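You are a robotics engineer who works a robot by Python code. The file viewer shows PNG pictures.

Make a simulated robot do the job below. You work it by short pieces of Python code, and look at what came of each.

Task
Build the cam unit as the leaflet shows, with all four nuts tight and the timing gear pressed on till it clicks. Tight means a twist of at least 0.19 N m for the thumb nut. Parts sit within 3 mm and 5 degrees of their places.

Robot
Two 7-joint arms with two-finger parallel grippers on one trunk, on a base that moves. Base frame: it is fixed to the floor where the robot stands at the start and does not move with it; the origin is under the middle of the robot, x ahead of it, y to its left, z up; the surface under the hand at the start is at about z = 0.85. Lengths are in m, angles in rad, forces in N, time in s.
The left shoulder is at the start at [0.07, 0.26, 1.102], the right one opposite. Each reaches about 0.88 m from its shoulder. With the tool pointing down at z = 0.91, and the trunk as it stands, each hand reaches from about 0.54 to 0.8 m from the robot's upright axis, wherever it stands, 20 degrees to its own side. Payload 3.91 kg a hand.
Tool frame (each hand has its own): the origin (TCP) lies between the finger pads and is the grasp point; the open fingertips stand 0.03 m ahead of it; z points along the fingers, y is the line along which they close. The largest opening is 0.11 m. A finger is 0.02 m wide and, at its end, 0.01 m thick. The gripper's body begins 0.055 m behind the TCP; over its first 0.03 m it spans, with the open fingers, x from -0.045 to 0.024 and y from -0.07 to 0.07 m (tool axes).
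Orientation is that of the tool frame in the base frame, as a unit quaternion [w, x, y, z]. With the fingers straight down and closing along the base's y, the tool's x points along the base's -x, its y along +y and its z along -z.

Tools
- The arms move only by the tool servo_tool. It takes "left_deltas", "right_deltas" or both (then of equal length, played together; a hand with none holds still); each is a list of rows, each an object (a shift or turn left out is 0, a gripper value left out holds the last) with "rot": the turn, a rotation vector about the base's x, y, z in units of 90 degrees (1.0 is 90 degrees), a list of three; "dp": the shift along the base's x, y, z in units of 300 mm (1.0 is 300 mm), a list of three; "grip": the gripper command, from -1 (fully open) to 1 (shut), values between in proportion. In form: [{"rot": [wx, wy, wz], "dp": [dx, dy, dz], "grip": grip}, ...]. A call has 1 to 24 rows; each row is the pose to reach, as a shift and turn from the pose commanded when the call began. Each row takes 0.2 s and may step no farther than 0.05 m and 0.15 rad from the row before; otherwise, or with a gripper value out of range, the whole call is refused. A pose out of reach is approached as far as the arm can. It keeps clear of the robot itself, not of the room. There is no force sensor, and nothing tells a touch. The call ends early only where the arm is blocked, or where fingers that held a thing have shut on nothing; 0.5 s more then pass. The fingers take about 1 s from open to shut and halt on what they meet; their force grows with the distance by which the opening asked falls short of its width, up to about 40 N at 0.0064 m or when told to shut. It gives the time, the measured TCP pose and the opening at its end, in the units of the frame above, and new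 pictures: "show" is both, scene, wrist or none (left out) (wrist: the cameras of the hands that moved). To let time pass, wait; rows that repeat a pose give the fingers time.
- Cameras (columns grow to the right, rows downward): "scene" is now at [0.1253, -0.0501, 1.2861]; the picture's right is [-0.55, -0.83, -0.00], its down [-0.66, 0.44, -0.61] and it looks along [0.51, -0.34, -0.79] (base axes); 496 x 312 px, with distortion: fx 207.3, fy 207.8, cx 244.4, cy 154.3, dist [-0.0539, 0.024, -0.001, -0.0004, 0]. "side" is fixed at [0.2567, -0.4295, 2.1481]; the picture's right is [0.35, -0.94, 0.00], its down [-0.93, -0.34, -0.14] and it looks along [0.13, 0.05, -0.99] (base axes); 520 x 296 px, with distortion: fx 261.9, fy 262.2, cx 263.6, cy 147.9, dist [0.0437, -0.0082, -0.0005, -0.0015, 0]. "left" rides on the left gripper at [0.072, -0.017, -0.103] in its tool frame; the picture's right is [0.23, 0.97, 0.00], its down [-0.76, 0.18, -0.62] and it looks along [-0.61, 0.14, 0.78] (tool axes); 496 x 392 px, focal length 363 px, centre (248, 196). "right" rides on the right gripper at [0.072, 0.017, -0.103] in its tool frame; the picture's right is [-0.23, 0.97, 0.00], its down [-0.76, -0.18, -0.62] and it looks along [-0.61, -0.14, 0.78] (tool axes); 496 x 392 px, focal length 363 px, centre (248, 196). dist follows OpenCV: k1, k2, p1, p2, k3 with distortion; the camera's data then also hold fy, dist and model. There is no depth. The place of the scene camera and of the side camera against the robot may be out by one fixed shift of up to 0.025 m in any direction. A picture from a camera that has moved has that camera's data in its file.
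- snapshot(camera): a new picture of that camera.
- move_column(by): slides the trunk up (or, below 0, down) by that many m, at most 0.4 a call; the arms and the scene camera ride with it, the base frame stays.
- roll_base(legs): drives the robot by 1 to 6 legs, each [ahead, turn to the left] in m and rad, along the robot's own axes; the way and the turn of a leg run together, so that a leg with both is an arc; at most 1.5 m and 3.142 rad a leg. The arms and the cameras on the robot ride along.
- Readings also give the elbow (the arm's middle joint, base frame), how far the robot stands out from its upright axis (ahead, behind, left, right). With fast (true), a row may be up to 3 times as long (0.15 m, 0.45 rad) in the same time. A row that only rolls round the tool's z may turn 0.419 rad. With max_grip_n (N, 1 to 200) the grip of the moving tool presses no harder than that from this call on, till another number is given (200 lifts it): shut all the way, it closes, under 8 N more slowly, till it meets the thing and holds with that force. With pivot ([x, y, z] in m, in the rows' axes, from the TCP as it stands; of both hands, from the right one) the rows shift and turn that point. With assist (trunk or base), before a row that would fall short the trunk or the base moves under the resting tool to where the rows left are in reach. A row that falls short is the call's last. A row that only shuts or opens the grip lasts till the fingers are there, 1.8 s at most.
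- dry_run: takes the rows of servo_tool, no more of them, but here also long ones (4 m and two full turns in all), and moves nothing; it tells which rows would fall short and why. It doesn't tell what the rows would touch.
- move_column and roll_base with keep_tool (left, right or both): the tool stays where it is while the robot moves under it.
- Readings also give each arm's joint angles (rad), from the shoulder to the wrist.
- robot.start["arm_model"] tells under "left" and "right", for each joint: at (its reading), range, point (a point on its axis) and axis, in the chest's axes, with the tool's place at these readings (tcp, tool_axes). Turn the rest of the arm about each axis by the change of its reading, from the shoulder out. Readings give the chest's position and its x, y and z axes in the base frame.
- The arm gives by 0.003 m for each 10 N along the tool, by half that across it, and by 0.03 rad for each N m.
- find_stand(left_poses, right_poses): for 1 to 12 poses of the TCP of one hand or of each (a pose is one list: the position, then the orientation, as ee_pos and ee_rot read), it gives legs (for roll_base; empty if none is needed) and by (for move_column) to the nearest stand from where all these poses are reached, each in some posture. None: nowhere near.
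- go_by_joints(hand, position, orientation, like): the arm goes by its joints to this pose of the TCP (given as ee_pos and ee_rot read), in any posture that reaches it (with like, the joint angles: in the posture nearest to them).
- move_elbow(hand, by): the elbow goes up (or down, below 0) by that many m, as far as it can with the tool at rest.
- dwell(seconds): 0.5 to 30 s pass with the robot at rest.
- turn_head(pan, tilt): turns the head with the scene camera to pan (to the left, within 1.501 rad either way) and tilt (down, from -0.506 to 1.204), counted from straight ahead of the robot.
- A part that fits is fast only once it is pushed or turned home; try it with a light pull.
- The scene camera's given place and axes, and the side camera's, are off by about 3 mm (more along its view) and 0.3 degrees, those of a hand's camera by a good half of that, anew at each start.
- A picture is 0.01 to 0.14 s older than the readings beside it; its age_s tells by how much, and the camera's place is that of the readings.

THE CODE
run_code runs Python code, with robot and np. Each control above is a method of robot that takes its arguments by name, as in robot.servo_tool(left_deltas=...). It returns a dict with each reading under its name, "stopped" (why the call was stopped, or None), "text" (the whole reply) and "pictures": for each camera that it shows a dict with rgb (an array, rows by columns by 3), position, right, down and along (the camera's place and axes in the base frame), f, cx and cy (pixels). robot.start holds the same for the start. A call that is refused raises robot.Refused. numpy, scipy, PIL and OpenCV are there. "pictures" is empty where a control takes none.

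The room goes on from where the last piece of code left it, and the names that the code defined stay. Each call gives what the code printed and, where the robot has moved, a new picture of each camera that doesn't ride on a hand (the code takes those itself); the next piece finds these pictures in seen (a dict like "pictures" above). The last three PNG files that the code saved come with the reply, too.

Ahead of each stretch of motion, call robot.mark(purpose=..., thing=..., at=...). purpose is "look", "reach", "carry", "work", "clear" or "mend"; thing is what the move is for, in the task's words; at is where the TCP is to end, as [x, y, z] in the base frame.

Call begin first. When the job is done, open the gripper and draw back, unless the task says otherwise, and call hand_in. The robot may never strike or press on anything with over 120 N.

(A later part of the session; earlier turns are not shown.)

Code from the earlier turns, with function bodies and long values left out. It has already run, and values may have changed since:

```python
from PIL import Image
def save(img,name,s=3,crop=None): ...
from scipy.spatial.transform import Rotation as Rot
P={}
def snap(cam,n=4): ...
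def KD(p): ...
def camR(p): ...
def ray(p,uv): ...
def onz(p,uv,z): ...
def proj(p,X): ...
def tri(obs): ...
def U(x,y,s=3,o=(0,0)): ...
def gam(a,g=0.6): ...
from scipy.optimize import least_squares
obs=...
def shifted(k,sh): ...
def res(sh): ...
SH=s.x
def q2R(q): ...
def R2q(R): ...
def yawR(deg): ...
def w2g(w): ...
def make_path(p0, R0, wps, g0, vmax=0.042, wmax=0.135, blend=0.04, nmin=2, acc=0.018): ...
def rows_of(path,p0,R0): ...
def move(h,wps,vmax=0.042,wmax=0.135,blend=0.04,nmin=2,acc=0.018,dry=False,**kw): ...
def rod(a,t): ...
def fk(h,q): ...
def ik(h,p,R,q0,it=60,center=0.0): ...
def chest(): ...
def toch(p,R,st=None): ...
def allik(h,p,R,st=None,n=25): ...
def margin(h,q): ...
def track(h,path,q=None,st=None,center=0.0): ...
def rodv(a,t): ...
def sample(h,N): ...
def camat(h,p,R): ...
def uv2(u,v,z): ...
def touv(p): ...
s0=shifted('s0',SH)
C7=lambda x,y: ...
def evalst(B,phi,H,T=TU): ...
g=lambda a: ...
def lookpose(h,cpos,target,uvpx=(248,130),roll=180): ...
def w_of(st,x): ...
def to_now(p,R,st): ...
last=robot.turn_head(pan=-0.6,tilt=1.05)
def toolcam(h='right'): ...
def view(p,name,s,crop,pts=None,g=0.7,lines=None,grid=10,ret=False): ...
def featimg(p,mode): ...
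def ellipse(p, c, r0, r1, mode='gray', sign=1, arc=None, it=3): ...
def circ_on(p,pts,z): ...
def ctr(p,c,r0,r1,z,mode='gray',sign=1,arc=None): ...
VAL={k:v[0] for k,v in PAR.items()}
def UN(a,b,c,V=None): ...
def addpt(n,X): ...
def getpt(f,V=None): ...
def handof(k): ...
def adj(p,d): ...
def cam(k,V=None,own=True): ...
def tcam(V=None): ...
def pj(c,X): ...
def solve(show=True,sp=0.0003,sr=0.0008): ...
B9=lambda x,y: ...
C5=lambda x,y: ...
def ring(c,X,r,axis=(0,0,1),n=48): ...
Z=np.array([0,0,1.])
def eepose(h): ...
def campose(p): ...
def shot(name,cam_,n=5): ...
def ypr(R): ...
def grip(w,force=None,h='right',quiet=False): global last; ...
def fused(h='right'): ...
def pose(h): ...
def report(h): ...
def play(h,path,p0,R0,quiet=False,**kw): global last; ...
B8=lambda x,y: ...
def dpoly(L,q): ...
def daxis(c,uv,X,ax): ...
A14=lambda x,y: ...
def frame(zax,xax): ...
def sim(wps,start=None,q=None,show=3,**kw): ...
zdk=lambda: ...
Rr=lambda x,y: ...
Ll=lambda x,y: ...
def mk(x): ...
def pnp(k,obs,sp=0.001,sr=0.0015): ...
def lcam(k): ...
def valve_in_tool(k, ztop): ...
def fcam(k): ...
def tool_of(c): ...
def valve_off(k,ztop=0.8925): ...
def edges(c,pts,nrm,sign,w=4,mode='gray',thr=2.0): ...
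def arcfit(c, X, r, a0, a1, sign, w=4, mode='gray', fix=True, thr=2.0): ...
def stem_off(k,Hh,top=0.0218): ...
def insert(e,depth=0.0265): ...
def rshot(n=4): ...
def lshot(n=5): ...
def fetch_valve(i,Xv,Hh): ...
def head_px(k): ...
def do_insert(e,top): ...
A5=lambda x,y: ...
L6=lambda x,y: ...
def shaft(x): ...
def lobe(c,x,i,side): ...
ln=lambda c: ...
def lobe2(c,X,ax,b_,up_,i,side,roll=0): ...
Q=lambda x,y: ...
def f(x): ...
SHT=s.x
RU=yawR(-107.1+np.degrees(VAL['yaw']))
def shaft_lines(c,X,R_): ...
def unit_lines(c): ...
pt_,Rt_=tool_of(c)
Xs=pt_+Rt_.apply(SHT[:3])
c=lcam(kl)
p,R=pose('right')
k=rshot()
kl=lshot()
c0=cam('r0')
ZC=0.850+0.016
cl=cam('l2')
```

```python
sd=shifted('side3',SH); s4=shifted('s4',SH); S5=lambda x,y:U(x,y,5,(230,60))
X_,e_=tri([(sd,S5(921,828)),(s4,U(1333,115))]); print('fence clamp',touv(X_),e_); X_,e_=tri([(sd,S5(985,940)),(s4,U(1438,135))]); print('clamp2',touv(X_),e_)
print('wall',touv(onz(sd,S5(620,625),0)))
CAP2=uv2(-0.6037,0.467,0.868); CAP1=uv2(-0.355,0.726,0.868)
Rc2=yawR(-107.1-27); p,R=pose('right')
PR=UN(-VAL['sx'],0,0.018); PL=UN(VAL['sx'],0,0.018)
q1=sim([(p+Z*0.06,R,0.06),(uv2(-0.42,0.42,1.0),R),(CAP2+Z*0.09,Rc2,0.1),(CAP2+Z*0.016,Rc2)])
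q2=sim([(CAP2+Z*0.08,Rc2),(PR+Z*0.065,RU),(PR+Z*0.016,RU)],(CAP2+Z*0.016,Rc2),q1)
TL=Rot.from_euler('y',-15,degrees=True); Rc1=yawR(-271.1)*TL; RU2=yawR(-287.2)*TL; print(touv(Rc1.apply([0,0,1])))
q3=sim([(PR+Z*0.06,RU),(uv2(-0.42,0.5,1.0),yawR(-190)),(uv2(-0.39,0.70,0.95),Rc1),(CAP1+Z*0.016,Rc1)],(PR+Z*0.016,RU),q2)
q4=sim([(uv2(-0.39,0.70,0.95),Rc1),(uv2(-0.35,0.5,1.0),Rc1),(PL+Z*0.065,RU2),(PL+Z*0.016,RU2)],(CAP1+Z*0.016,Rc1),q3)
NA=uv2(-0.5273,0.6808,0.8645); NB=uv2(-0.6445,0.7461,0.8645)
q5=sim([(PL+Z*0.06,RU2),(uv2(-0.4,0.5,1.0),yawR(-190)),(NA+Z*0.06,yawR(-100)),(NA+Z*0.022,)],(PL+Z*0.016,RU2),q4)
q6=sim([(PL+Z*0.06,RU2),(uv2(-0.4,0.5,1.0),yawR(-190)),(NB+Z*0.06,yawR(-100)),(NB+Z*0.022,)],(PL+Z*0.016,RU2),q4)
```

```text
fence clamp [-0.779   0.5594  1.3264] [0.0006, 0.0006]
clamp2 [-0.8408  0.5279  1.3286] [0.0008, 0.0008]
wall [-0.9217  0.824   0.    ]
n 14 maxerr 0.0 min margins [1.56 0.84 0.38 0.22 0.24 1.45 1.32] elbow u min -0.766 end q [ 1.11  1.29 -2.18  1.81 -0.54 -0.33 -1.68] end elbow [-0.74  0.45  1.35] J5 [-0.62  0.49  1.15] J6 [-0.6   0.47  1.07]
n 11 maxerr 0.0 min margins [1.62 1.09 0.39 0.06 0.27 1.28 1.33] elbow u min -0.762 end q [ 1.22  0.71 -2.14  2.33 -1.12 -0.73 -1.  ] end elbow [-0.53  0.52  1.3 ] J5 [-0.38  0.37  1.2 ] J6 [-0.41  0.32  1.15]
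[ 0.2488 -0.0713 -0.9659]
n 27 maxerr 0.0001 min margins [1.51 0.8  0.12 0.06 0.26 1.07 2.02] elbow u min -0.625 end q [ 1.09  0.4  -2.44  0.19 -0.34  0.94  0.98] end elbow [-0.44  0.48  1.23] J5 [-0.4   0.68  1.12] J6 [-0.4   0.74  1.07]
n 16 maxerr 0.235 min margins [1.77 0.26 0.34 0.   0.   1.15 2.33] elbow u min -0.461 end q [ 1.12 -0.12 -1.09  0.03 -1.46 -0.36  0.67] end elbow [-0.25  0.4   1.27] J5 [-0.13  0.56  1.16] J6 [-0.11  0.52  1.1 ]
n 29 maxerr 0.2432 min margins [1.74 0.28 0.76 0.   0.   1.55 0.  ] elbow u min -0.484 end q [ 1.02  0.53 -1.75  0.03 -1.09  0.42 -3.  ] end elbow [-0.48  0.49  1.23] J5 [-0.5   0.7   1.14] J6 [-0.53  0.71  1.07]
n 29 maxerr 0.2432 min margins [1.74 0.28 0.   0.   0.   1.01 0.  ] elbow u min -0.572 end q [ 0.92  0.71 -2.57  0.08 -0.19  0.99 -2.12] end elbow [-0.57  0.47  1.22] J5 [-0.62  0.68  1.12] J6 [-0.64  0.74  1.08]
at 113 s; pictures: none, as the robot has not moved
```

```python
def nullto(q,p,R,j3,st=None):
    pc,Rc_=toch(p,R,st); q=np.array(q,float)
    for i in range(200):
        pp,RR,pts,axs=fk('right',q); J=np.vstack([np.cross(axs,pp-pts).T,axs.T]); nv=np.linalg.svd(J)[2][-1]; d=j3-q[2]
        if abs(d)<0.005: break
        q=q+nv*np.clip(d/nv[2],-0.03,0.03); q,e=ik('right',pc,Rc_,q,10)
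    return q
def elb(q,i=3): c_,C_=chest(); return touv(c_+C_@fk('right',q)[2][i]).round(3)
qn=np.array(last['right_joint angles'])
for j3 in (-2.07,-2.3,-2.45,-2.55):
    qa=nullto(qn,p,R,j3); print('here',j3,qa.round(2),elb(qa))
    q1=sim([(p+Z*0.06,R,0.06),(uv2(-0.42,0.45,0.99),R),(CAP2+Z*0.07,Rc2,0.1),(CAP2+Z*0.016,Rc2)],q=qa)
for j3 in (-2.2,-2.3,-2.45,-2.55):
    qa=nullto(q1,CAP2+Z*0.016,Rc2,j3); print('at cap',j3,qa.round(2),elb(qa))
for tl in (15,25):
  for j3 in (-2.07,-2.45):
    TLx=Rot.from_euler('y',-tl,degrees=True); qa=nullto(qn,p,R,j3); print('tilt',tl,j3)
    q1=sim([(p+Z*0.06,R,0.06),(uv2(-0.42,0.45,0.99),R*TLx),(CAP2+Z*0.07,Rc2*TLx,0.1),(CAP2+Z*0.016,Rc2*TLx)],q=qa)
    q2=sim([(CAP2+Z*0.06,),(uv2(-0.45,0.42,0.99),),(PR+Z*0.065,RU*TLx),(PR+Z*0.016,)],(CAP2+Z*0.016,Rc2*TLx),q1)
```

```text
here -2.07 [ 1.25  0.43 -2.07  2.1  -1.15 -0.56 -0.91] [-0.427  0.507  1.292]
n 14 maxerr 0.0 min margins [1.57 0.84 0.39 0.24 0.25 1.45 1.32] elbow u min -0.756 end q [ 1.1   1.29 -2.17  1.81 -0.55 -0.33 -1.68] end elbow [-0.74  0.45  1.34] J5 [-0.62  0.49  1.15] J6 [-0.6   0.47  1.07]
here -2.3 [ 1.38  0.35 -2.3   2.11 -0.93 -0.55 -0.87] [-0.393  0.509  1.329]
n 14 maxerr 0.0 min margins [1.39 0.75 0.08 0.24 0.47 1.47 1.38] elbow u min -0.741 end q [ 1.31  1.23 -2.48  1.82 -0.43 -0.31 -1.62] end elbow [-0.72  0.47  1.36] J5 [-0.62  0.49  1.15] J6 [-0.6   0.47  1.07]
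here -2.45 [ 1.46  0.27 -2.45  2.12 -0.78 -0.53 -0.85] [-0.365  0.504  1.353]
n 14 maxerr 0.0001 min margins [1.29 0.67 0.   0.24 0.63 1.49 1.39] elbow u min -0.734 end q [ 1.36  1.2  -2.56  1.82 -0.4  -0.31 -1.6 ] end elbow [-0.71  0.48  1.36] J5 [-0.62  0.49  1.15] J6 [-0.6   0.47  1.07]
here -2.55 [ 1.5   0.2  -2.55  2.12 -0.68 -0.52 -0.82] [-0.343  0.497  1.368]
n 14 maxerr 0.0001 min margins [1.28 0.61 0.   0.24 0.75 1.5  1.39] elbow u min -0.734 end q [ 1.36  1.2  -2.56  1.82 -0.4  -0.31 -1.6 ] end elbow [-0.71  0.48  1.36] J5 [-0.62  0.49  1.15] J6 [-0.6   0.47  1.07]
at cap -2.2 [ 1.12  1.29 -2.2   1.81 -0.54 -0.33 -1.68] [-0.736  0.453  1.346]
at cap -2.3 [ 1.19  1.27 -2.3   1.81 -0.5  -0.33 -1.66] [-0.731  0.459  1.35 ]
at cap -2.45 [ 1.29  1.24 -2.45  1.82 -0.45 -0.31 -1.63] [-0.72   0.468  1.356]
at cap -2.55 [ 1.35  1.21 -2.55  1.82 -0.4  -0.31 -1.61] [-0.712  0.474  1.361]
tilt 15 -2.07
n 14 maxerr 0.0 min margins [1.52 0.84 0.34 0.26 0.2  1.45 1.54] elbow u min -0.696 end q [ 1.19  1.11 -2.22  1.73 -0.87 -0.28 -1.46] end elbow [-0.68  0.49  1.33] J5 [-0.55  0.52  1.14] J6 [-0.56  0.49  1.07]
n 12 maxerr 0.0 min margins [1.55 0.89 0.35 0.16 0.09 1.53 1.55] elbow u min -0.695 end q [ 1.26  0.49 -2.16  2.24 -1.34 -0.47 -0.73] end elbow [-0.45  0.51  1.3 ] J5 [-0.32  0.35  1.2 ] J6 [-0.36  0.32  1.14]
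tilt 15 -2.45
n 14 maxerr 0.0 min margins [1.29 0.67 0.   0.25 0.55 1.49 1.63] elbow u min -0.665 end q [ 1.37  1.02 -2.55  1.75 -0.7  -0.22 -1.38] end elbow [-0.65  0.51  1.35] J5 [-0.55  0.51  1.14] J6 [-0.56  0.49  1.07]
n 12 maxerr 0.0 min margins [1.38 0.78 0.   0.17 0.35 1.55 1.63] elbow u min -0.664 end q [ 1.4   0.38 -2.41  2.24 -1.09 -0.46 -0.72] end elbow [-0.41  0.51  1.34] J5 [-0.32  0.35  1.2 ] J6 [-0.36  0.32  1.14]
tilt 25 -2.07
n 14 maxerr 0.0 min margins [1.51 0.84 0.3  0.27 0.1  1.45 1.64] elbow u min -0.649 end q [ 1.21  0.98 -2.26  1.63 -1.02 -0.18 -1.36] end elbow [-0.63  0.5   1.32] J5 [-0.51  0.53  1.12] J6 [-0.53  0.5   1.06]
n 12 maxerr 0.0 min margins [1.55 0.78 0.3  0.26 0.03 1.72 1.65] elbow u min -0.648 end q [ 1.27  0.38 -2.18  2.14 -1.41 -0.29 -0.69] end elbow [-0.41  0.5   1.3 ] J5 [-0.28  0.34  1.19] J6 [-0.33  0.32  1.13]
tilt 25 -2.45
n 14 maxerr 0.0001 min margins [1.3  0.67 0.   0.26 0.43 1.49 1.72] elbow u min -0.616 end q [ 1.35  0.89 -2.55  1.66 -0.85 -0.11 -1.28] end elbow [-0.6   0.52  1.34] J5 [-0.5   0.53  1.13] J6 [-0.53  0.5   1.06]
n 12 maxerr 0.0 min margins [1.4  0.68 0.   0.26 0.26 1.75 1.73] elbow u min -0.615 end q [ 1.39  0.28 -2.39  2.15 -1.19 -0.26 -0.67] end elbow [-0.37  0.5   1.33] J5 [-0.28  0.34  1.19] J6 [-0.33  0.32  1.13]
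at 113 s; pictures: none, as the robot has not moved
```

```python
TL22=Rot.from_euler('y',-22,degrees=True); p,R=pose('right')
robot.mark(purpose='clear',thing='camshaft',at=(p+Z*0.055).tolist())
grip(0.045); ka=rshot()
move('right',[(p+Z*0.055,R,0.06)],acc=0.012)
kb=rshot(6); kl=lshot(); print(ka,kb,kl)
def cap_tcp(C,R): return C-Z*0.0115-R.apply([0,0,0.03])   # C: centre of the cap's top
Rg=Rc2*TL22; G=cap_tcp(CAP2,Rg)
robot.mark(purpose='reach',thing='bearing cap 1',at=G.tolist())
last=robot.move_elbow(hand='right',by=0.05); report('right')
wp=[(uv2(-0.42,0.44,1.0),R*TL22,0.085),(G+Z*0.06,Rg,0.10),(G+Z*0.035,Rg)]
q1=sim(wp); assert elb(q1)[0]>-0.65
move('right',wp,acc=0.012)
k=rshot(6); print(k)
c=fcam(kb); view(c,'a.png',3,(0,0,496,300),lines=shaft_lines(c,UN(0,0,0),RU)[:8],grid=20)
view(fcam(k),'b.png',4,(80,20,420,220))
```

```text
t 113.4 cmd [-0.3045  0.3245  0.9382] [-107.2    0.     0. ] | ee [-0.8 -1.2  0.8] cam [0.4 0.7 0.4] fk [-0.3 -0.   1.7] | rot [1.6 1.2 2.8] [-0.5  3.1  3.3] | w 0.045 q [ 1.25  0.44 -2.07  2.1  -1.14 -0.57 -0.92] elb u -0.43 H 1.4201 
t 114.9 cmd [-0.3045  0.3245  0.9932] [-107.2    0.     0. ] | ee [-0.3 -0.3 -0. ] cam [-0.7  1.5 -0.5] fk [1.7 0.8 0.4] | rot [-0.   0.   1.6] [-0.7 -0.4  3.6] | w 0.0612 q [ 1.37  0.43 -2.06  2.25 -1.23 -0.49 -0.74] elb u -0.42 H 1.4203 
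r123 r124 l125
t 115.9 cmd [-0.3045  0.3245  0.9932] [-107.2    0.     0. ] | ee [ 0.2 -0.3  0.3] cam [0.7 1.1 0.5] fk [ 1.3 -0.3  0.1] | rot [-1.2  1.6  1.6] [-1.9 -0.1  3.5] | w 0.0612 q [ 1.54  0.31 -2.34  2.26 -0.94 -0.48 -0.73] elb u -0.38 H 1.4198 
n 11 maxerr 0.0 min margins [1.32 0.74 0.   0.27 0.43 1.56 1.73] elbow u min -0.625 end q [ 1.47  0.95 -2.56  1.77 -0.89 -0.13 -1.27] end elbow [-0.62  0.52  1.37] J5 [-0.51  0.53  1.17] J6 [-0.53  0.5   1.1 ]
t 118.9 cmd [-0.5937  0.4721  0.9193] [-134.1  -22.     0. ] | ee [ 0.1 -1.7 -0.1] cam [0.4 1.2 0.8] fk [ 0.9 -0.9  0.4] | rot [-2.   2.8  0.5] [-1.2  1.4  3. ] | w 0.1002 q [ 1.24  1.07 -2.14  1.74 -1.13 -0.22 -1.36] elb u -0.66 H 1.4202 
r126
at 119 s; pictures: scene, side, a.png, b.png
```

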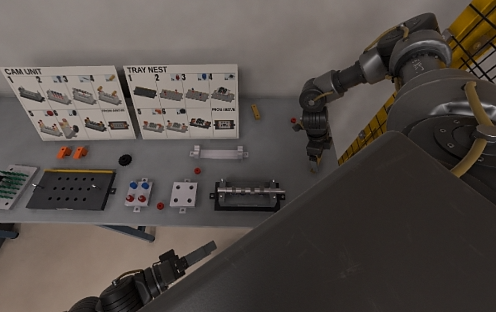

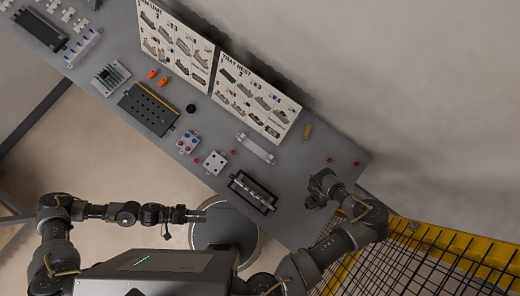

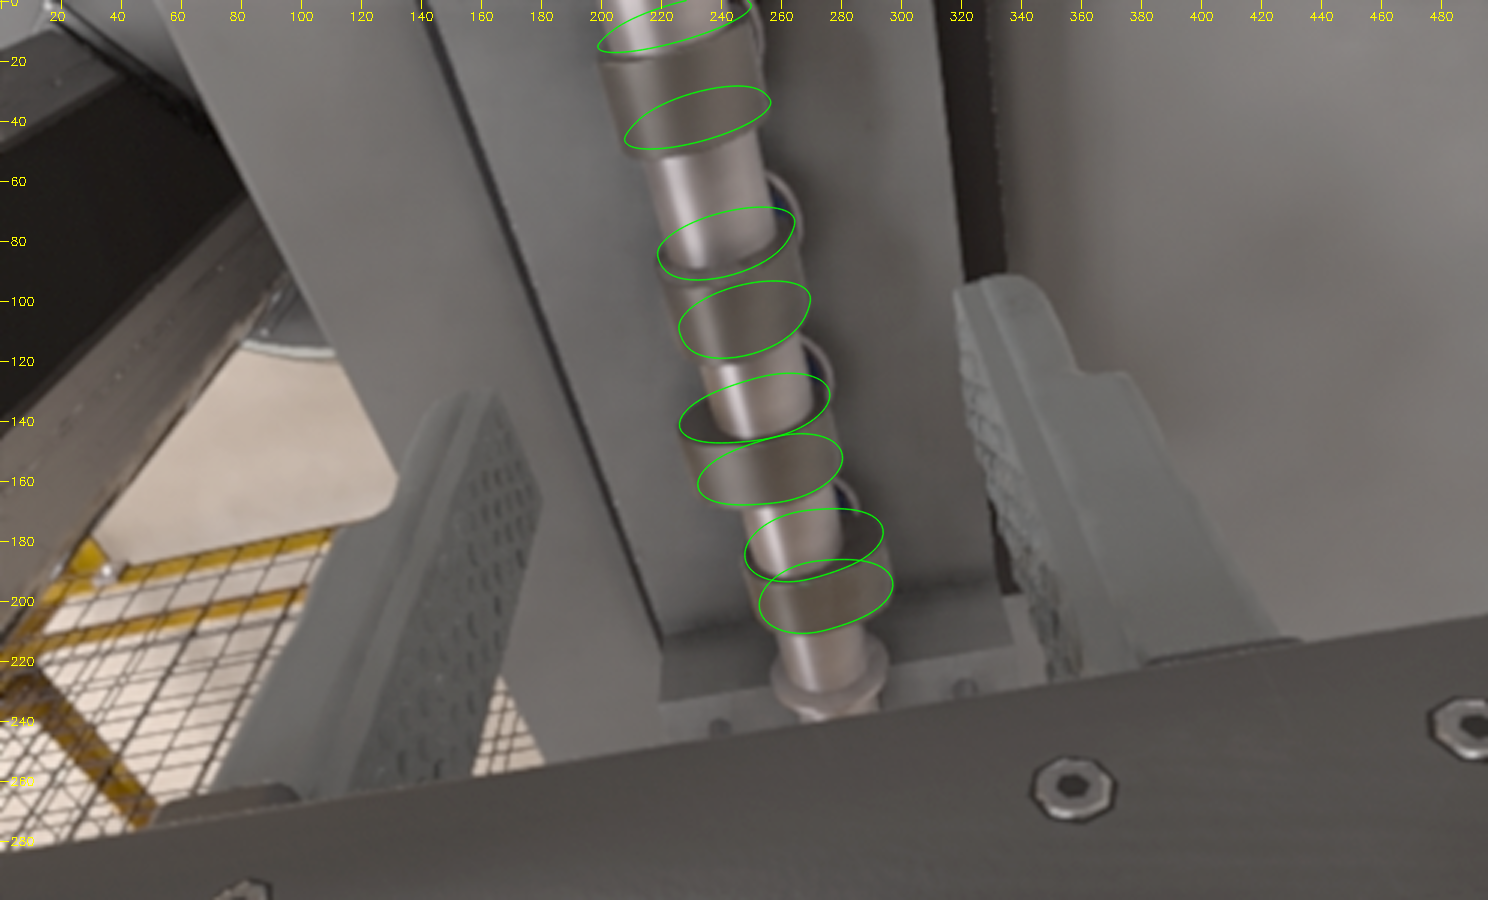

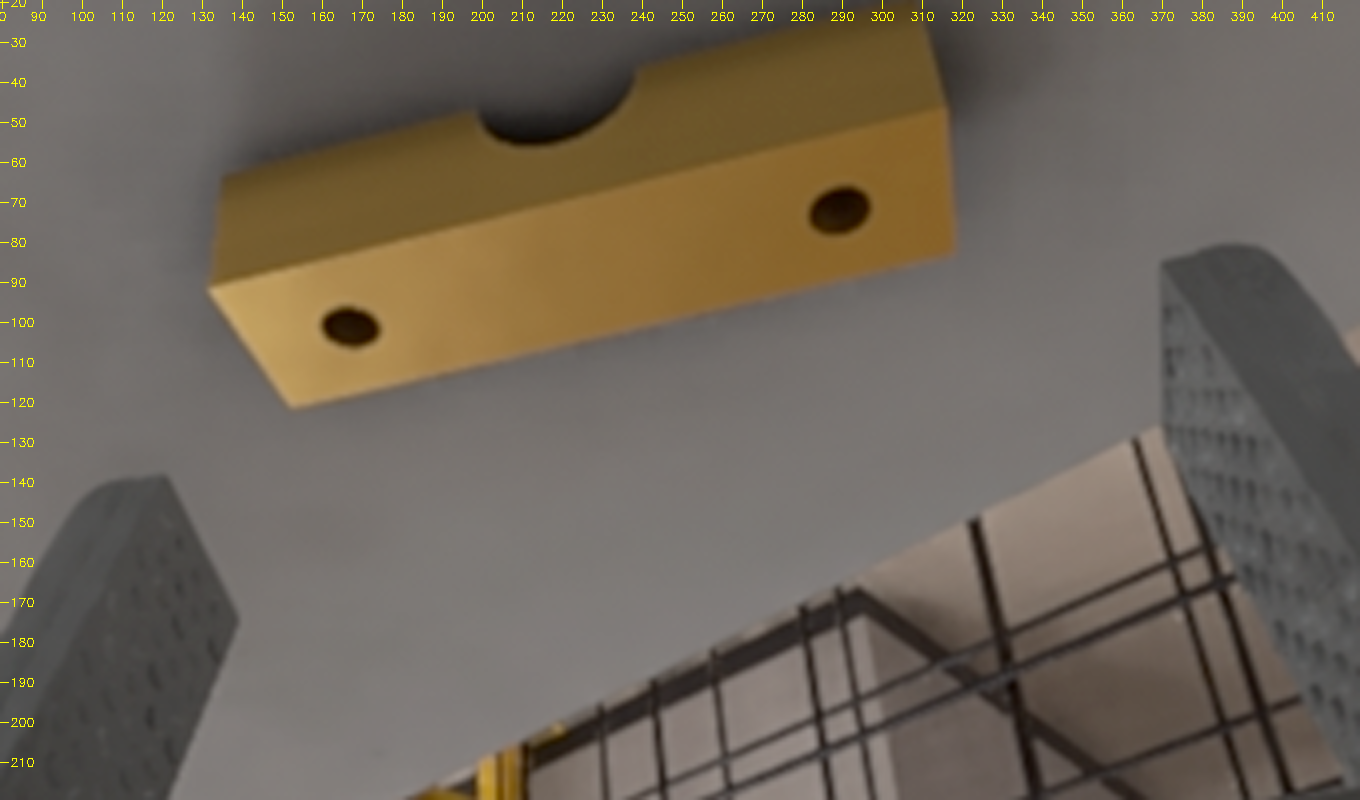

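```python
def fit_edges(c,model,x0,sig,w0=6,iters=4,verbose=False):
    # model(x) -> list of (3D points along a curve, channel, threshold)
    x=np.array(x0,float); sig=np.array(sig,float)
    def pr(x): 
        out=[]
        for pts,mode,thr in model(x):
            d=np.array(pts)-c['position']; z=d@c['along']; out.append(np.c_[c['cx']+c['f']*(d@c['right'])/z,c['cy']+c['f']*(d@c['down'])/z])
        return out
    for it in range(iters):
        M=[]
        for q,(pts,mode,thr) in zip(pr(x),model(x)):
            t=np.gradient(q,axis=0); nr=np.c_[t[:,1],-t[:,0]]; nr/=np.linalg.norm(nr,axis=1)[:,None]
            E,idx=edges(c,q,nr,0,max(2.5,w0/(it+1)),mode,thr); M.append((E,idx,nr[idx]))
        def f(y): return np.concatenate([((q[idx]-E)*nr).sum(1)/0.5 for q,(E,idx,nr) in zip(pr(x0+y*sig),M) if len(idx)]+[y])
        s_=least_squares(f,(x-x0)/sig,loss='soft_l1'); x=x0+s_.x*sig
    print('edge fit: n',len(s_.fun)-len(x),'mean px',round(float(np.abs(s_.fun[:-len(x)]).mean()*0.5),2))
    return x,pr(x)
def seg(a,b,n=12,m=0.08): return [np.array(a)+(np.array(b)-np.array(a))*t for t in np.linspace(m,1-m,n)]
def circ(C,r,a0=0,a1=360,n=20): return [np.array(C)+r*np.array([np.cos(t),np.sin(t),0]) for t in np.radians(np.linspace(a0,a1,n))]
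def cap_model(R0,ends=True):
    # cap frame: x toward the camera, y along the cap, z down, origin at the top's centre
    def model(x):
        R=(Rot.from_rotvec(x[3:6])*R0).as_matrix(); L,W_,H_,hy,hr=x[6:11]
        cs=[(seg((-W_,-L,0),(-W_,L,0),16,0.12),'red',3),(seg((W_,-L,0),(W_,L,0),16,0.12),'R',2),(seg((W_,-L,H_),(W_,-0.011,H_),8,0.15),'red',3),(seg((W_,0.011,H_),(W_,L,H_),8,0.15),'red',3),(circ((0,-hy,0),hr),'R',4),(circ((0,hy,0),hr),'R',4)]
        if ends: cs+=[(seg((-W_,s_*L,0),(W_,s_*L,0),8,0.15),'red',3) for s_ in(-1,1)]
        return [(np.array(p_)@R.T+x[:3],m,t) for p_,m,t in cs]
    return model
c=fcam('r126'); B4=lambda x,y:U(x,y,4,(80,20))
h1=onz(c,B4(351,326),0.868); h2=onz(c,B4(839,210),0.868); print(np.linalg.norm(h2-h1))
R0=frame(-Z,np.cross(h2-h1,-Z))
x,L_=fit_edges(c,cap_model(R0),np.r_[(h1+h2)/2,0,0,0,0.04,0.01,0.018,0.0279,0.0033],[.003,.003,.002,.002,.002,.05,.002,.002,.003,.0001,.001],w0=4)
print(touv(x[:3]),x[3:]*1e3,ypr(Rot.from_rotvec(x[3:6])*R0)); CAPD=x[6:]
view(c,'a.png',5,(110,10,340,135),lines=L_)
CAP2=x[:3]; Rg=yawR(ypr(Rot.from_rotvec(x[3:6])*R0)[0])*TL22; G=cap_tcp(CAP2,Rg); pt_,Rt_=tool_of(c); p,R=pose('right'); print(touv(G-pt_))
```

```text
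0.05524136268377527
edge fit: n 104 mean px 0.1
[-0.5977  0.4636  0.8672] [ 0.2512  0.0799  1.0271 39.9469 10.0159 17.8033 27.8887  3.2097] [-133.1778    0.0074   -0.0132]
[ 0.0058 -0.0033 -0.0361]
at 119 s; pictures: a.png
```

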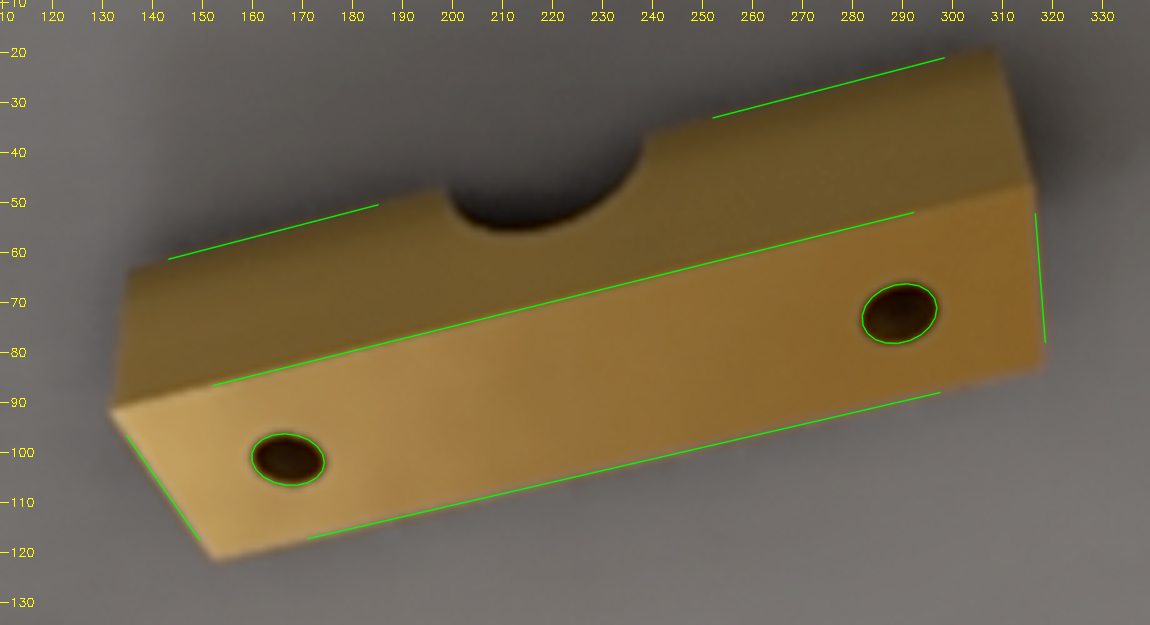

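```python
move('right',[(p+(G-pt_)*[0.8,0.8,0.4],Rg),(p+G-pt_+Z*0.0005,Rg)],vmax=0.02,acc=0.006)
grip(None,25); assert 0.076<last['right_width']<0.083
def cap_in_tool(k,TLx):
    c=tcam()|{'rgb':P[k]['rgb']}; R0=TLx.inv(); C0=np.array([0,0,0.03])-R0.apply([0,0,0.0112])
    x,L_=fit_edges(c,cap_model(R0,False),np.r_[C0,0,0,0,CAPD],[.002,.001,.0012,.005,.005,.01,1e-5,1e-5,1e-5,1e-5,1e-4],w0=6)
    print('cap in tool',(x[:3]-C0)*1e3,x[3:6]*1e3); return x[:3],Rot.from_rotvec(x[3:6])*R0,L_
k=rshot(); Ct,Rct,L_=cap_in_tool(k,TL22); view(P[k],'a.png',4,(110,60,390,200),lines=L_)
def cap_goal(Pc,h,Ct,Rct,Rflat):
    R=Rflat*Rct.inv(); return Pc+Z*h-R.apply(Ct),R
hov,Rh_=cap_goal(PR,VAL['st']+0.009,Ct,Rct,RU); p,R=pose('right')
robot.mark(purpose='carry',thing='bearing cap 1',at=cap_goal(PR,0,Ct,Rct,RU)[0].tolist())
wp=[(p+Z*0.04,R),(uv2(-0.49,0.41,0.995),Rot.concatenate([R,Rh_]).mean()),(hov+Z*0.012,Rh_),(hov,Rh_)]
sim(wp); move('right',wp,vmax=0.035,acc=0.008,blend=0.025)
k=rshot(8); kl=lshot(); print(k,kl)
c=fcam(k); view(c,'b.png',5,(130,20,390,200),[pj(c,getpt(f_)) for f_ in('-sx,sy,st','-sx,-sy,st','-sx+pw,bw,0','-sx+pw,-bw,0','-sx-pw,bw,0','-sx-pw,-bw,0')])
view(lcam(kl),'c.png',9,(195,20,295,115))
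```

```text
t 120.2 cmd [-0.5879  0.4688  0.8837] [-133.2  -22.     0. ] | ee [0.5 0.2 0.9] cam [ 1.5 -0.3  0.2] fk [ 1.5 -1.3 -0. ] | rot [-1.4  1.2  2.6] [1.8 0.9 4.8] | w 0.1002 q [ 1.16  1.   -2.14  1.65 -1.05 -0.23 -1.39] elb u -0.64 H 1.4202 
t 121.5 cmd [-0.5879  0.4688  0.8837] [-133.2  -22.     0. ] | ee [ 0.2 -0.   0.6] cam [ 1.3 -0.5 -0.1] fk [ 0.8 -1.3  0.2] | rot [-1.4  1.2  2.6] [1.6 1.8 4.7] | w 0.0799 q [ 1.16  1.   -2.14  1.65 -1.05 -0.23 -1.39] elb u -0.64 H 1.4202 
edge fit: n 88 mean px 0.12
cap in tool [-0.4056 -0.1751 -0.4036] [-0.381   1.9368  2.4718]
n 10 maxerr 0.0001 min margins [1.6  0.8  0.43 0.23 0.   1.73 1.62] elbow u min -0.656 end q [ 1.33  0.4  -2.1   2.25 -1.46 -0.25 -0.62] end elbow [-0.41  0.51  1.32] J5 [-0.28  0.34  1.23] J6 [-0.33  0.32  1.17]
t 124.6 cmd [-0.3968  0.3247  0.993 ] [-107.1  -22.1   -0.1] | ee [0.8 0.2 0.5] cam [-0.3  1.   0.9] fk [ 0.8 -0.2  0.6] | rot [ 0.6 -0.2 -2.5] [ 1.5  1.1 -0.7] | w 0.0799 q [ 1.46  0.32 -2.3   2.26 -1.25 -0.24 -0.61] elb u -0.38 H 1.4199 
r128 l129
at 125 s; pictures: scene, side, a.png, b.png, c.png
```

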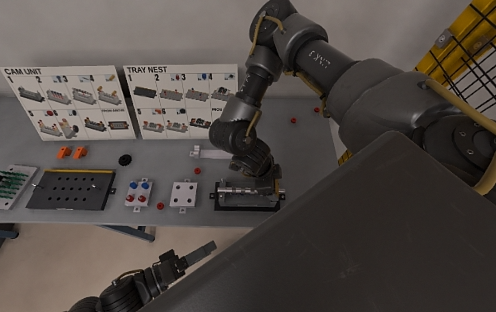

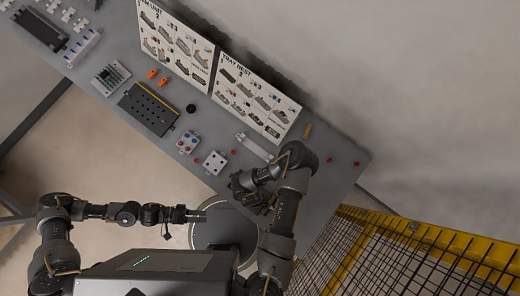

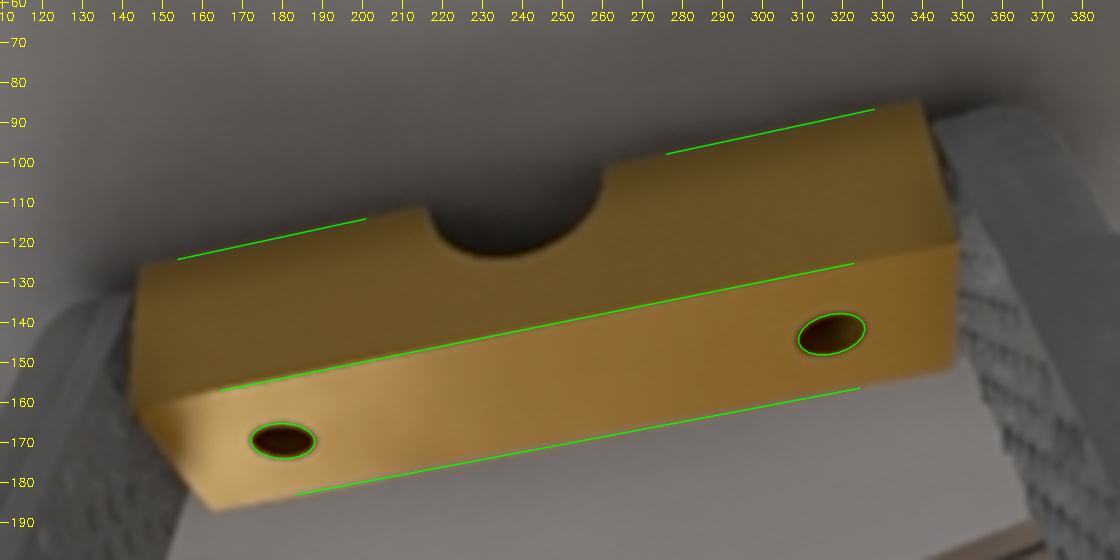

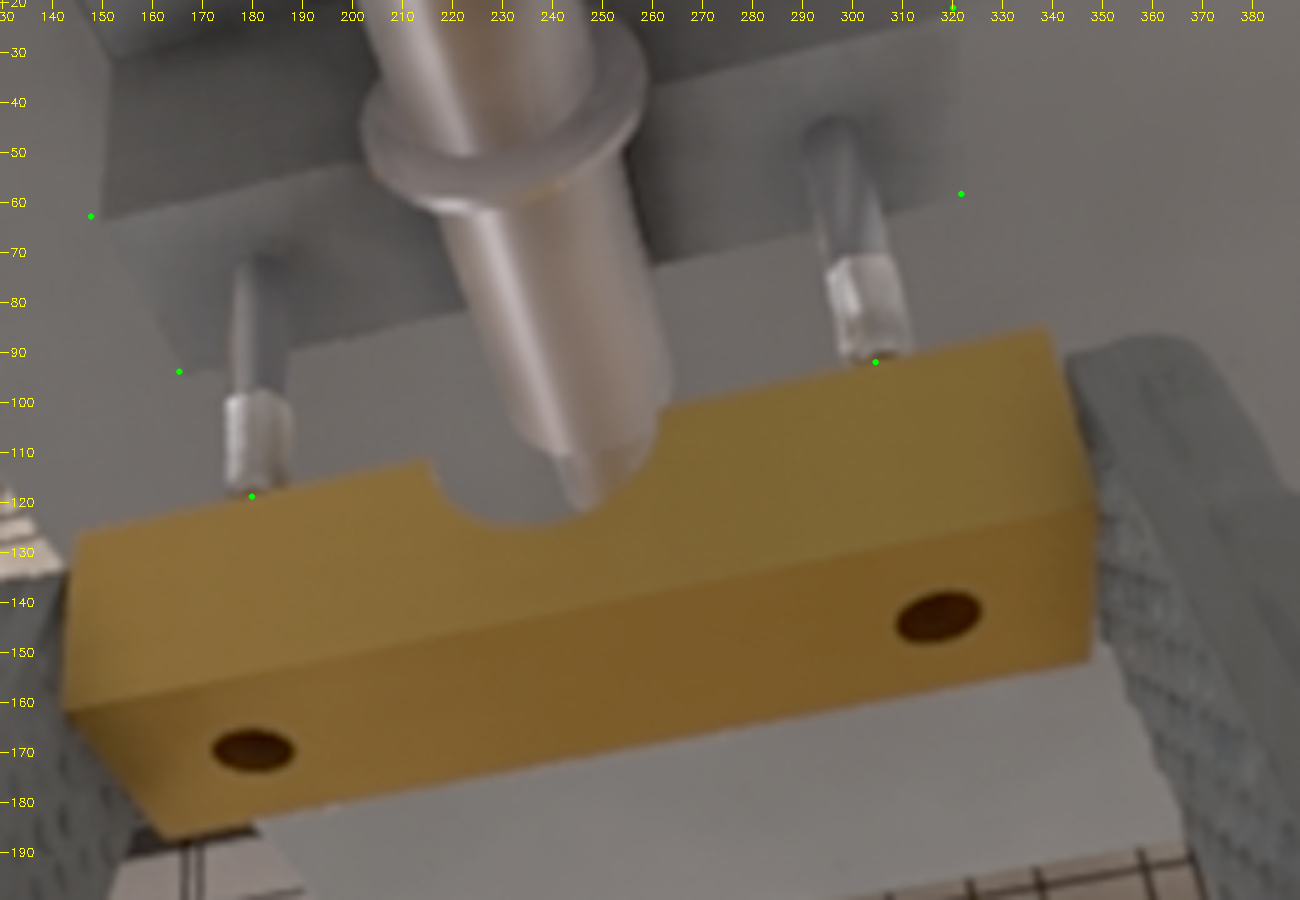

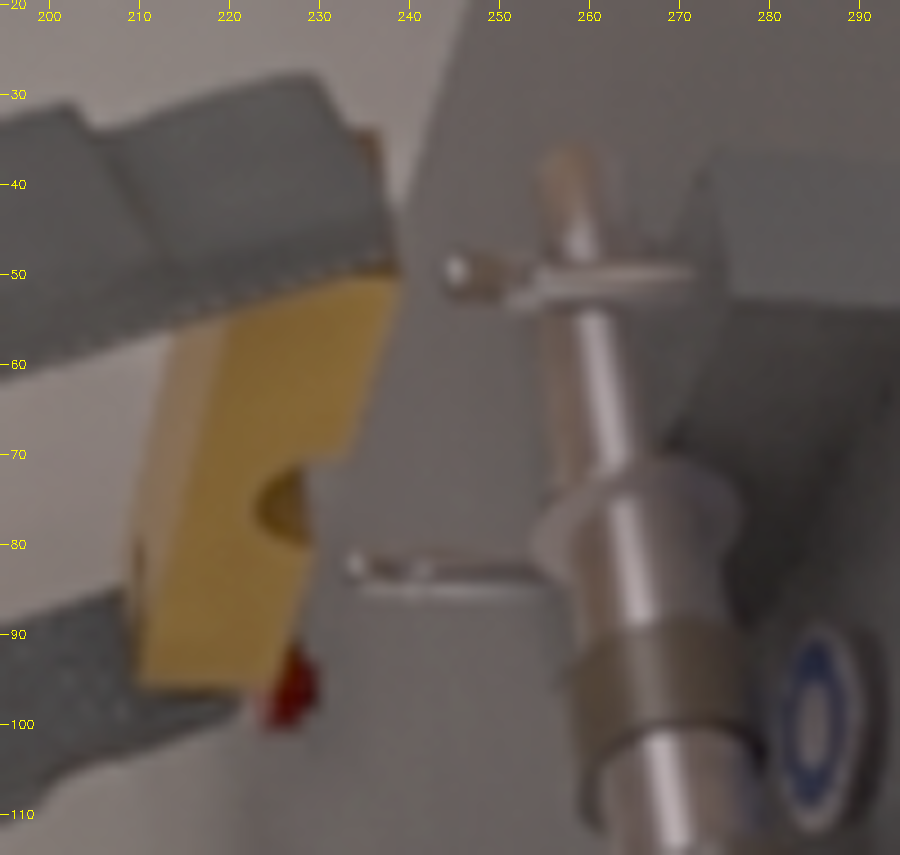

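```python
def ped_model(c,sgn):
    sx,sy,pw,bw=[VAL[k_] for k_ in('sx','sy','pw','bw')]; O=UN(sgn*sx,0,0); cs=[]
    for e_ in (-1,1):
        for s_ in(-1,1): cs.append((seg(UN(sgn*sx+e_*pw,s_*0.015,0),UN(sgn*sx+e_*pw,s_*(0.022 if e_==sgn else 0.039),0),6,0.02),'gray',1.2))
    for s_ in(-1,1):
        S=UN(sgn*sx,s_*sy,0); d=np.cross(c['position']-S,Z); d/=np.linalg.norm(d)
        for e_ in(-1,1): cs.append((seg(S+d*e_*0.00305+Z*0.019,S+d*e_*0.00305+Z*0.026,6,0),'gray',2))
    def model(x):
        R=Rot.from_rotvec(x[3:6]).as_matrix(); return [((np.array(p_)-O)@R.T+O+x[:3],m,t) for p_,m,t in cs]
    return model,O
def ped_cam(k,sgn):
    c=fcam(k); m,O=ped_model(c,sgn); x,L_=fit_edges(c,m,np.zeros(6),[.001,.001,.0006,.0015,.0015,.002],w0=4)
    Ri_=Rot.from_rotvec(x[3:6]).inv(); c2=dict(c); c2['position']=Ri_.apply(c['position']-O-x[:3])+O
    for a_ in('right','down','along'): c2[a_]=Ri_.apply(c[a_])
    print('ped shift',touv(x[:3])*1e3,x[3:]*1e3); return c2,L_
def cap_lines(c,C,R):
    L,W_,H_=CAPD[:3]; V=lambda a,b,d:pj(c,C+R.apply([a*W_,b*L,d*H_]))
    return [[V(1,1,d),V(1,-1,d),V(-1,-1,d),V(-1,1,d),V(1,1,d)] for d in(0,1)]+[[V(a,b,0),V(a,b,1)] for a in(-1,1) for b in(-1,1)]
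def cap_state(k,kl,sgn,TLx,Rflat,crop):
    Ct,Rct,Lc=cap_in_tool(k,TLx); c,L_=ped_cam(k,sgn); pt_,Rt_=tool_of(c); C=pt_+Rt_.apply(Ct); Rw=Rt_*Rct
    e=C+Rw.apply([0,0,CAPD[2]])-UN(sgn*VAL['sx'],0,0); er=(Rw*Rflat.inv()).as_rotvec(); print('cap bottom off',touv(e)*1e3,'rot',touv(er)*1e3)
    view(c,'a.png',5,(130,20,390,200),lines=L_+Lc); view(lcam(kl),'b.png',9,crop,lines=cap_lines(lcam(kl),C,Rw)); return e,er
e,er=cap_state('r128','l129',-1,TL22,RU,(195,20,295,115))
```

```text
edge fit: n 87 mean px 0.1
cap in tool [-0.4889 -0.2296 -0.201 ] [-0.0531  9.7656  2.6388]
edge fit: n 47 mean px 0.23
ped shift [-0.6549  0.4374 -0.0083] [0.5568 0.4656 1.7764]
cap bottom off [ 0.929   0.0154 38.6388] rot [ 0.7991  8.0921 -3.3424]
at 125 s; pictures: a.png, b.png
```

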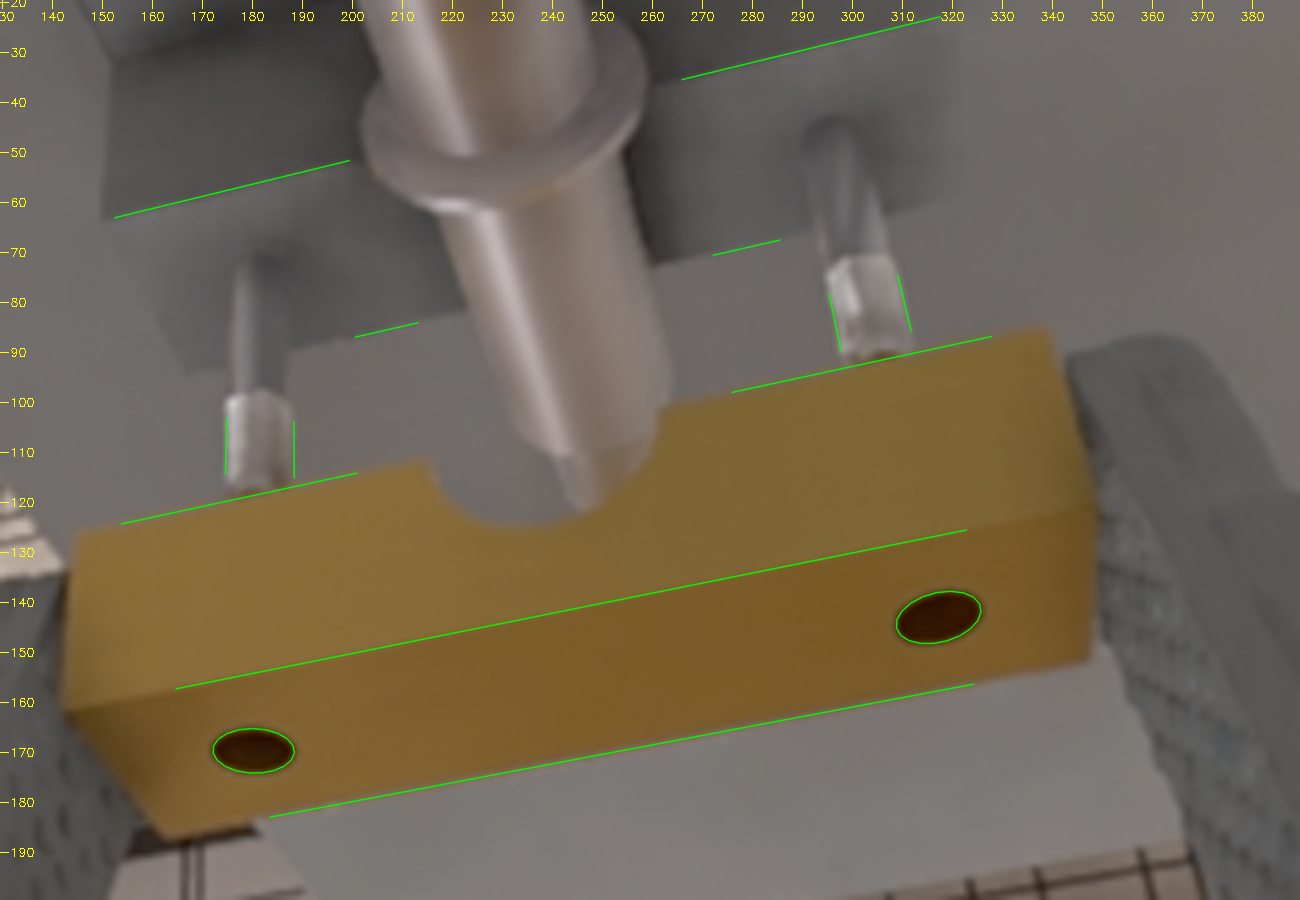

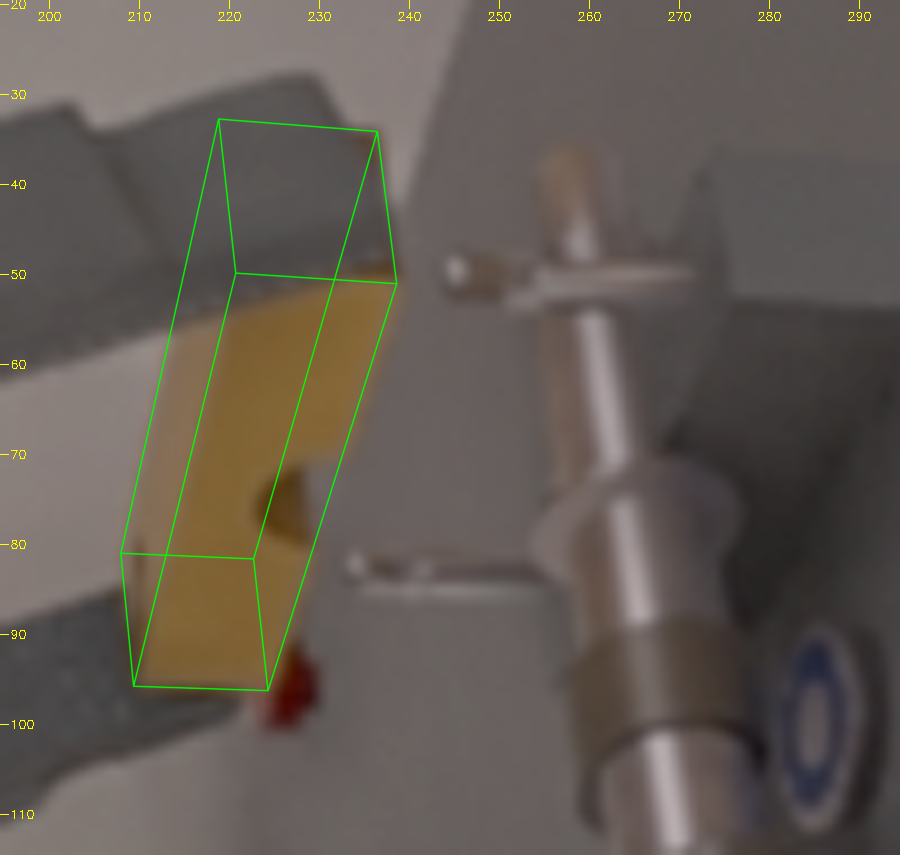

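```python
def cap_down(e,er,sgn,TLx,Rflat,crop):
    p,R=pose('right'); R2=Rot.from_rotvec([0,0,-er[2]])*R
    move('right',[(p-e+Z*0.031,R2)],nmin=3)
    e,er=cap_state(rshot(6),lshot(),sgn,TLx,Rflat,crop)
    assert np.hypot(e[0],e[1])<0.0009 and abs(er[2])<0.012
    p,R=pose('right'); p1=p-e*[0.7,0.7,0]-Z*0.0015
    move('right',[(p1,),(np.r_[p1[:2],p[2]-e[2]+0.022],)],vmax=0.003,acc=0.0015,blend=0.001)
    k=rshot(); Ct,Rct,_=cap_in_tool(k,TLx); pt_,Rt_=tool_of(fcam(k)); h=(pt_+Rt_.apply(Ct))[2]-CAPD[2]-VAL['z']; print('height',h)
    assert h<0.0245
    p,R=pose('right'); move('right',[(p-Z*0.0225,)],vmax=0.005,acc=0.002)
    k=rshot(); kl=lshot(); Ct,Rct,_=cap_in_tool(k,TLx); pt_,Rt_=tool_of(fcam(k)); print('height',(pt_+Rt_.apply(Ct))[2]-CAPD[2]-VAL['z'])
    view(P[k],'a.png',5,(130,50,390,230)); view(lcam(kl),'b.png',9,crop,lines=cap_lines(lcam(kl),UN(sgn*VAL['sx'],0,CAPD[2]),Rflat))
cap_down(e,er,-1,TL22,RU,(205,20,305,115))
```

```text
t 125.5 cmd [-0.3977  0.3247  0.9854] [-106.9  -22.1   -0.1] | ee [-0.1 -0.4 -1.4] cam [-0.5  1.4  0.4] fk [-0.   0.1 -0.2] | rot [0.8 1.5 1.5] [ 0.4 -0.4  3.1] | w 0.0799 q [ 1.44  0.32 -2.31  2.24 -1.25 -0.26 -0.63] elb u -0.38 H 1.4199 
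edge fit: n 79 mean px 0.1
cap in tool [-0.4746 -0.2329 -0.233 ] [-0.224  10.9582  2.5537]
edge fit: n 33 mean px 0.4
ped shift [-2.3799  0.0345 -1.968 ] [ 0.2495 -0.0204  0.1927]
cap bottom off [ 1.2022  0.4374 31.7954] rot [0.5934 9.0071 5.5797]
Traceback (most recent call last):
  File "code61", line 14, in <module>
    cap_down(e,er,-1,TL22,RU,(205,20,305,115))
    ~~~~~~~~^^^^^^^^^^^^^^^^^^^^^^^^^^^^^^^^^^
  File "code61", line 6, in cap_down
    assert np.hypot(e[0],e[1])<0.0009 and abs(er[2])<0.012
           ^^^^^^^^^^^^^^^^^^^^^^^^^^^^^^^^^^^^^^^^^^^^^^^
AssertionError
at 126 s; pictures: scene, side, a.png, b.png
```

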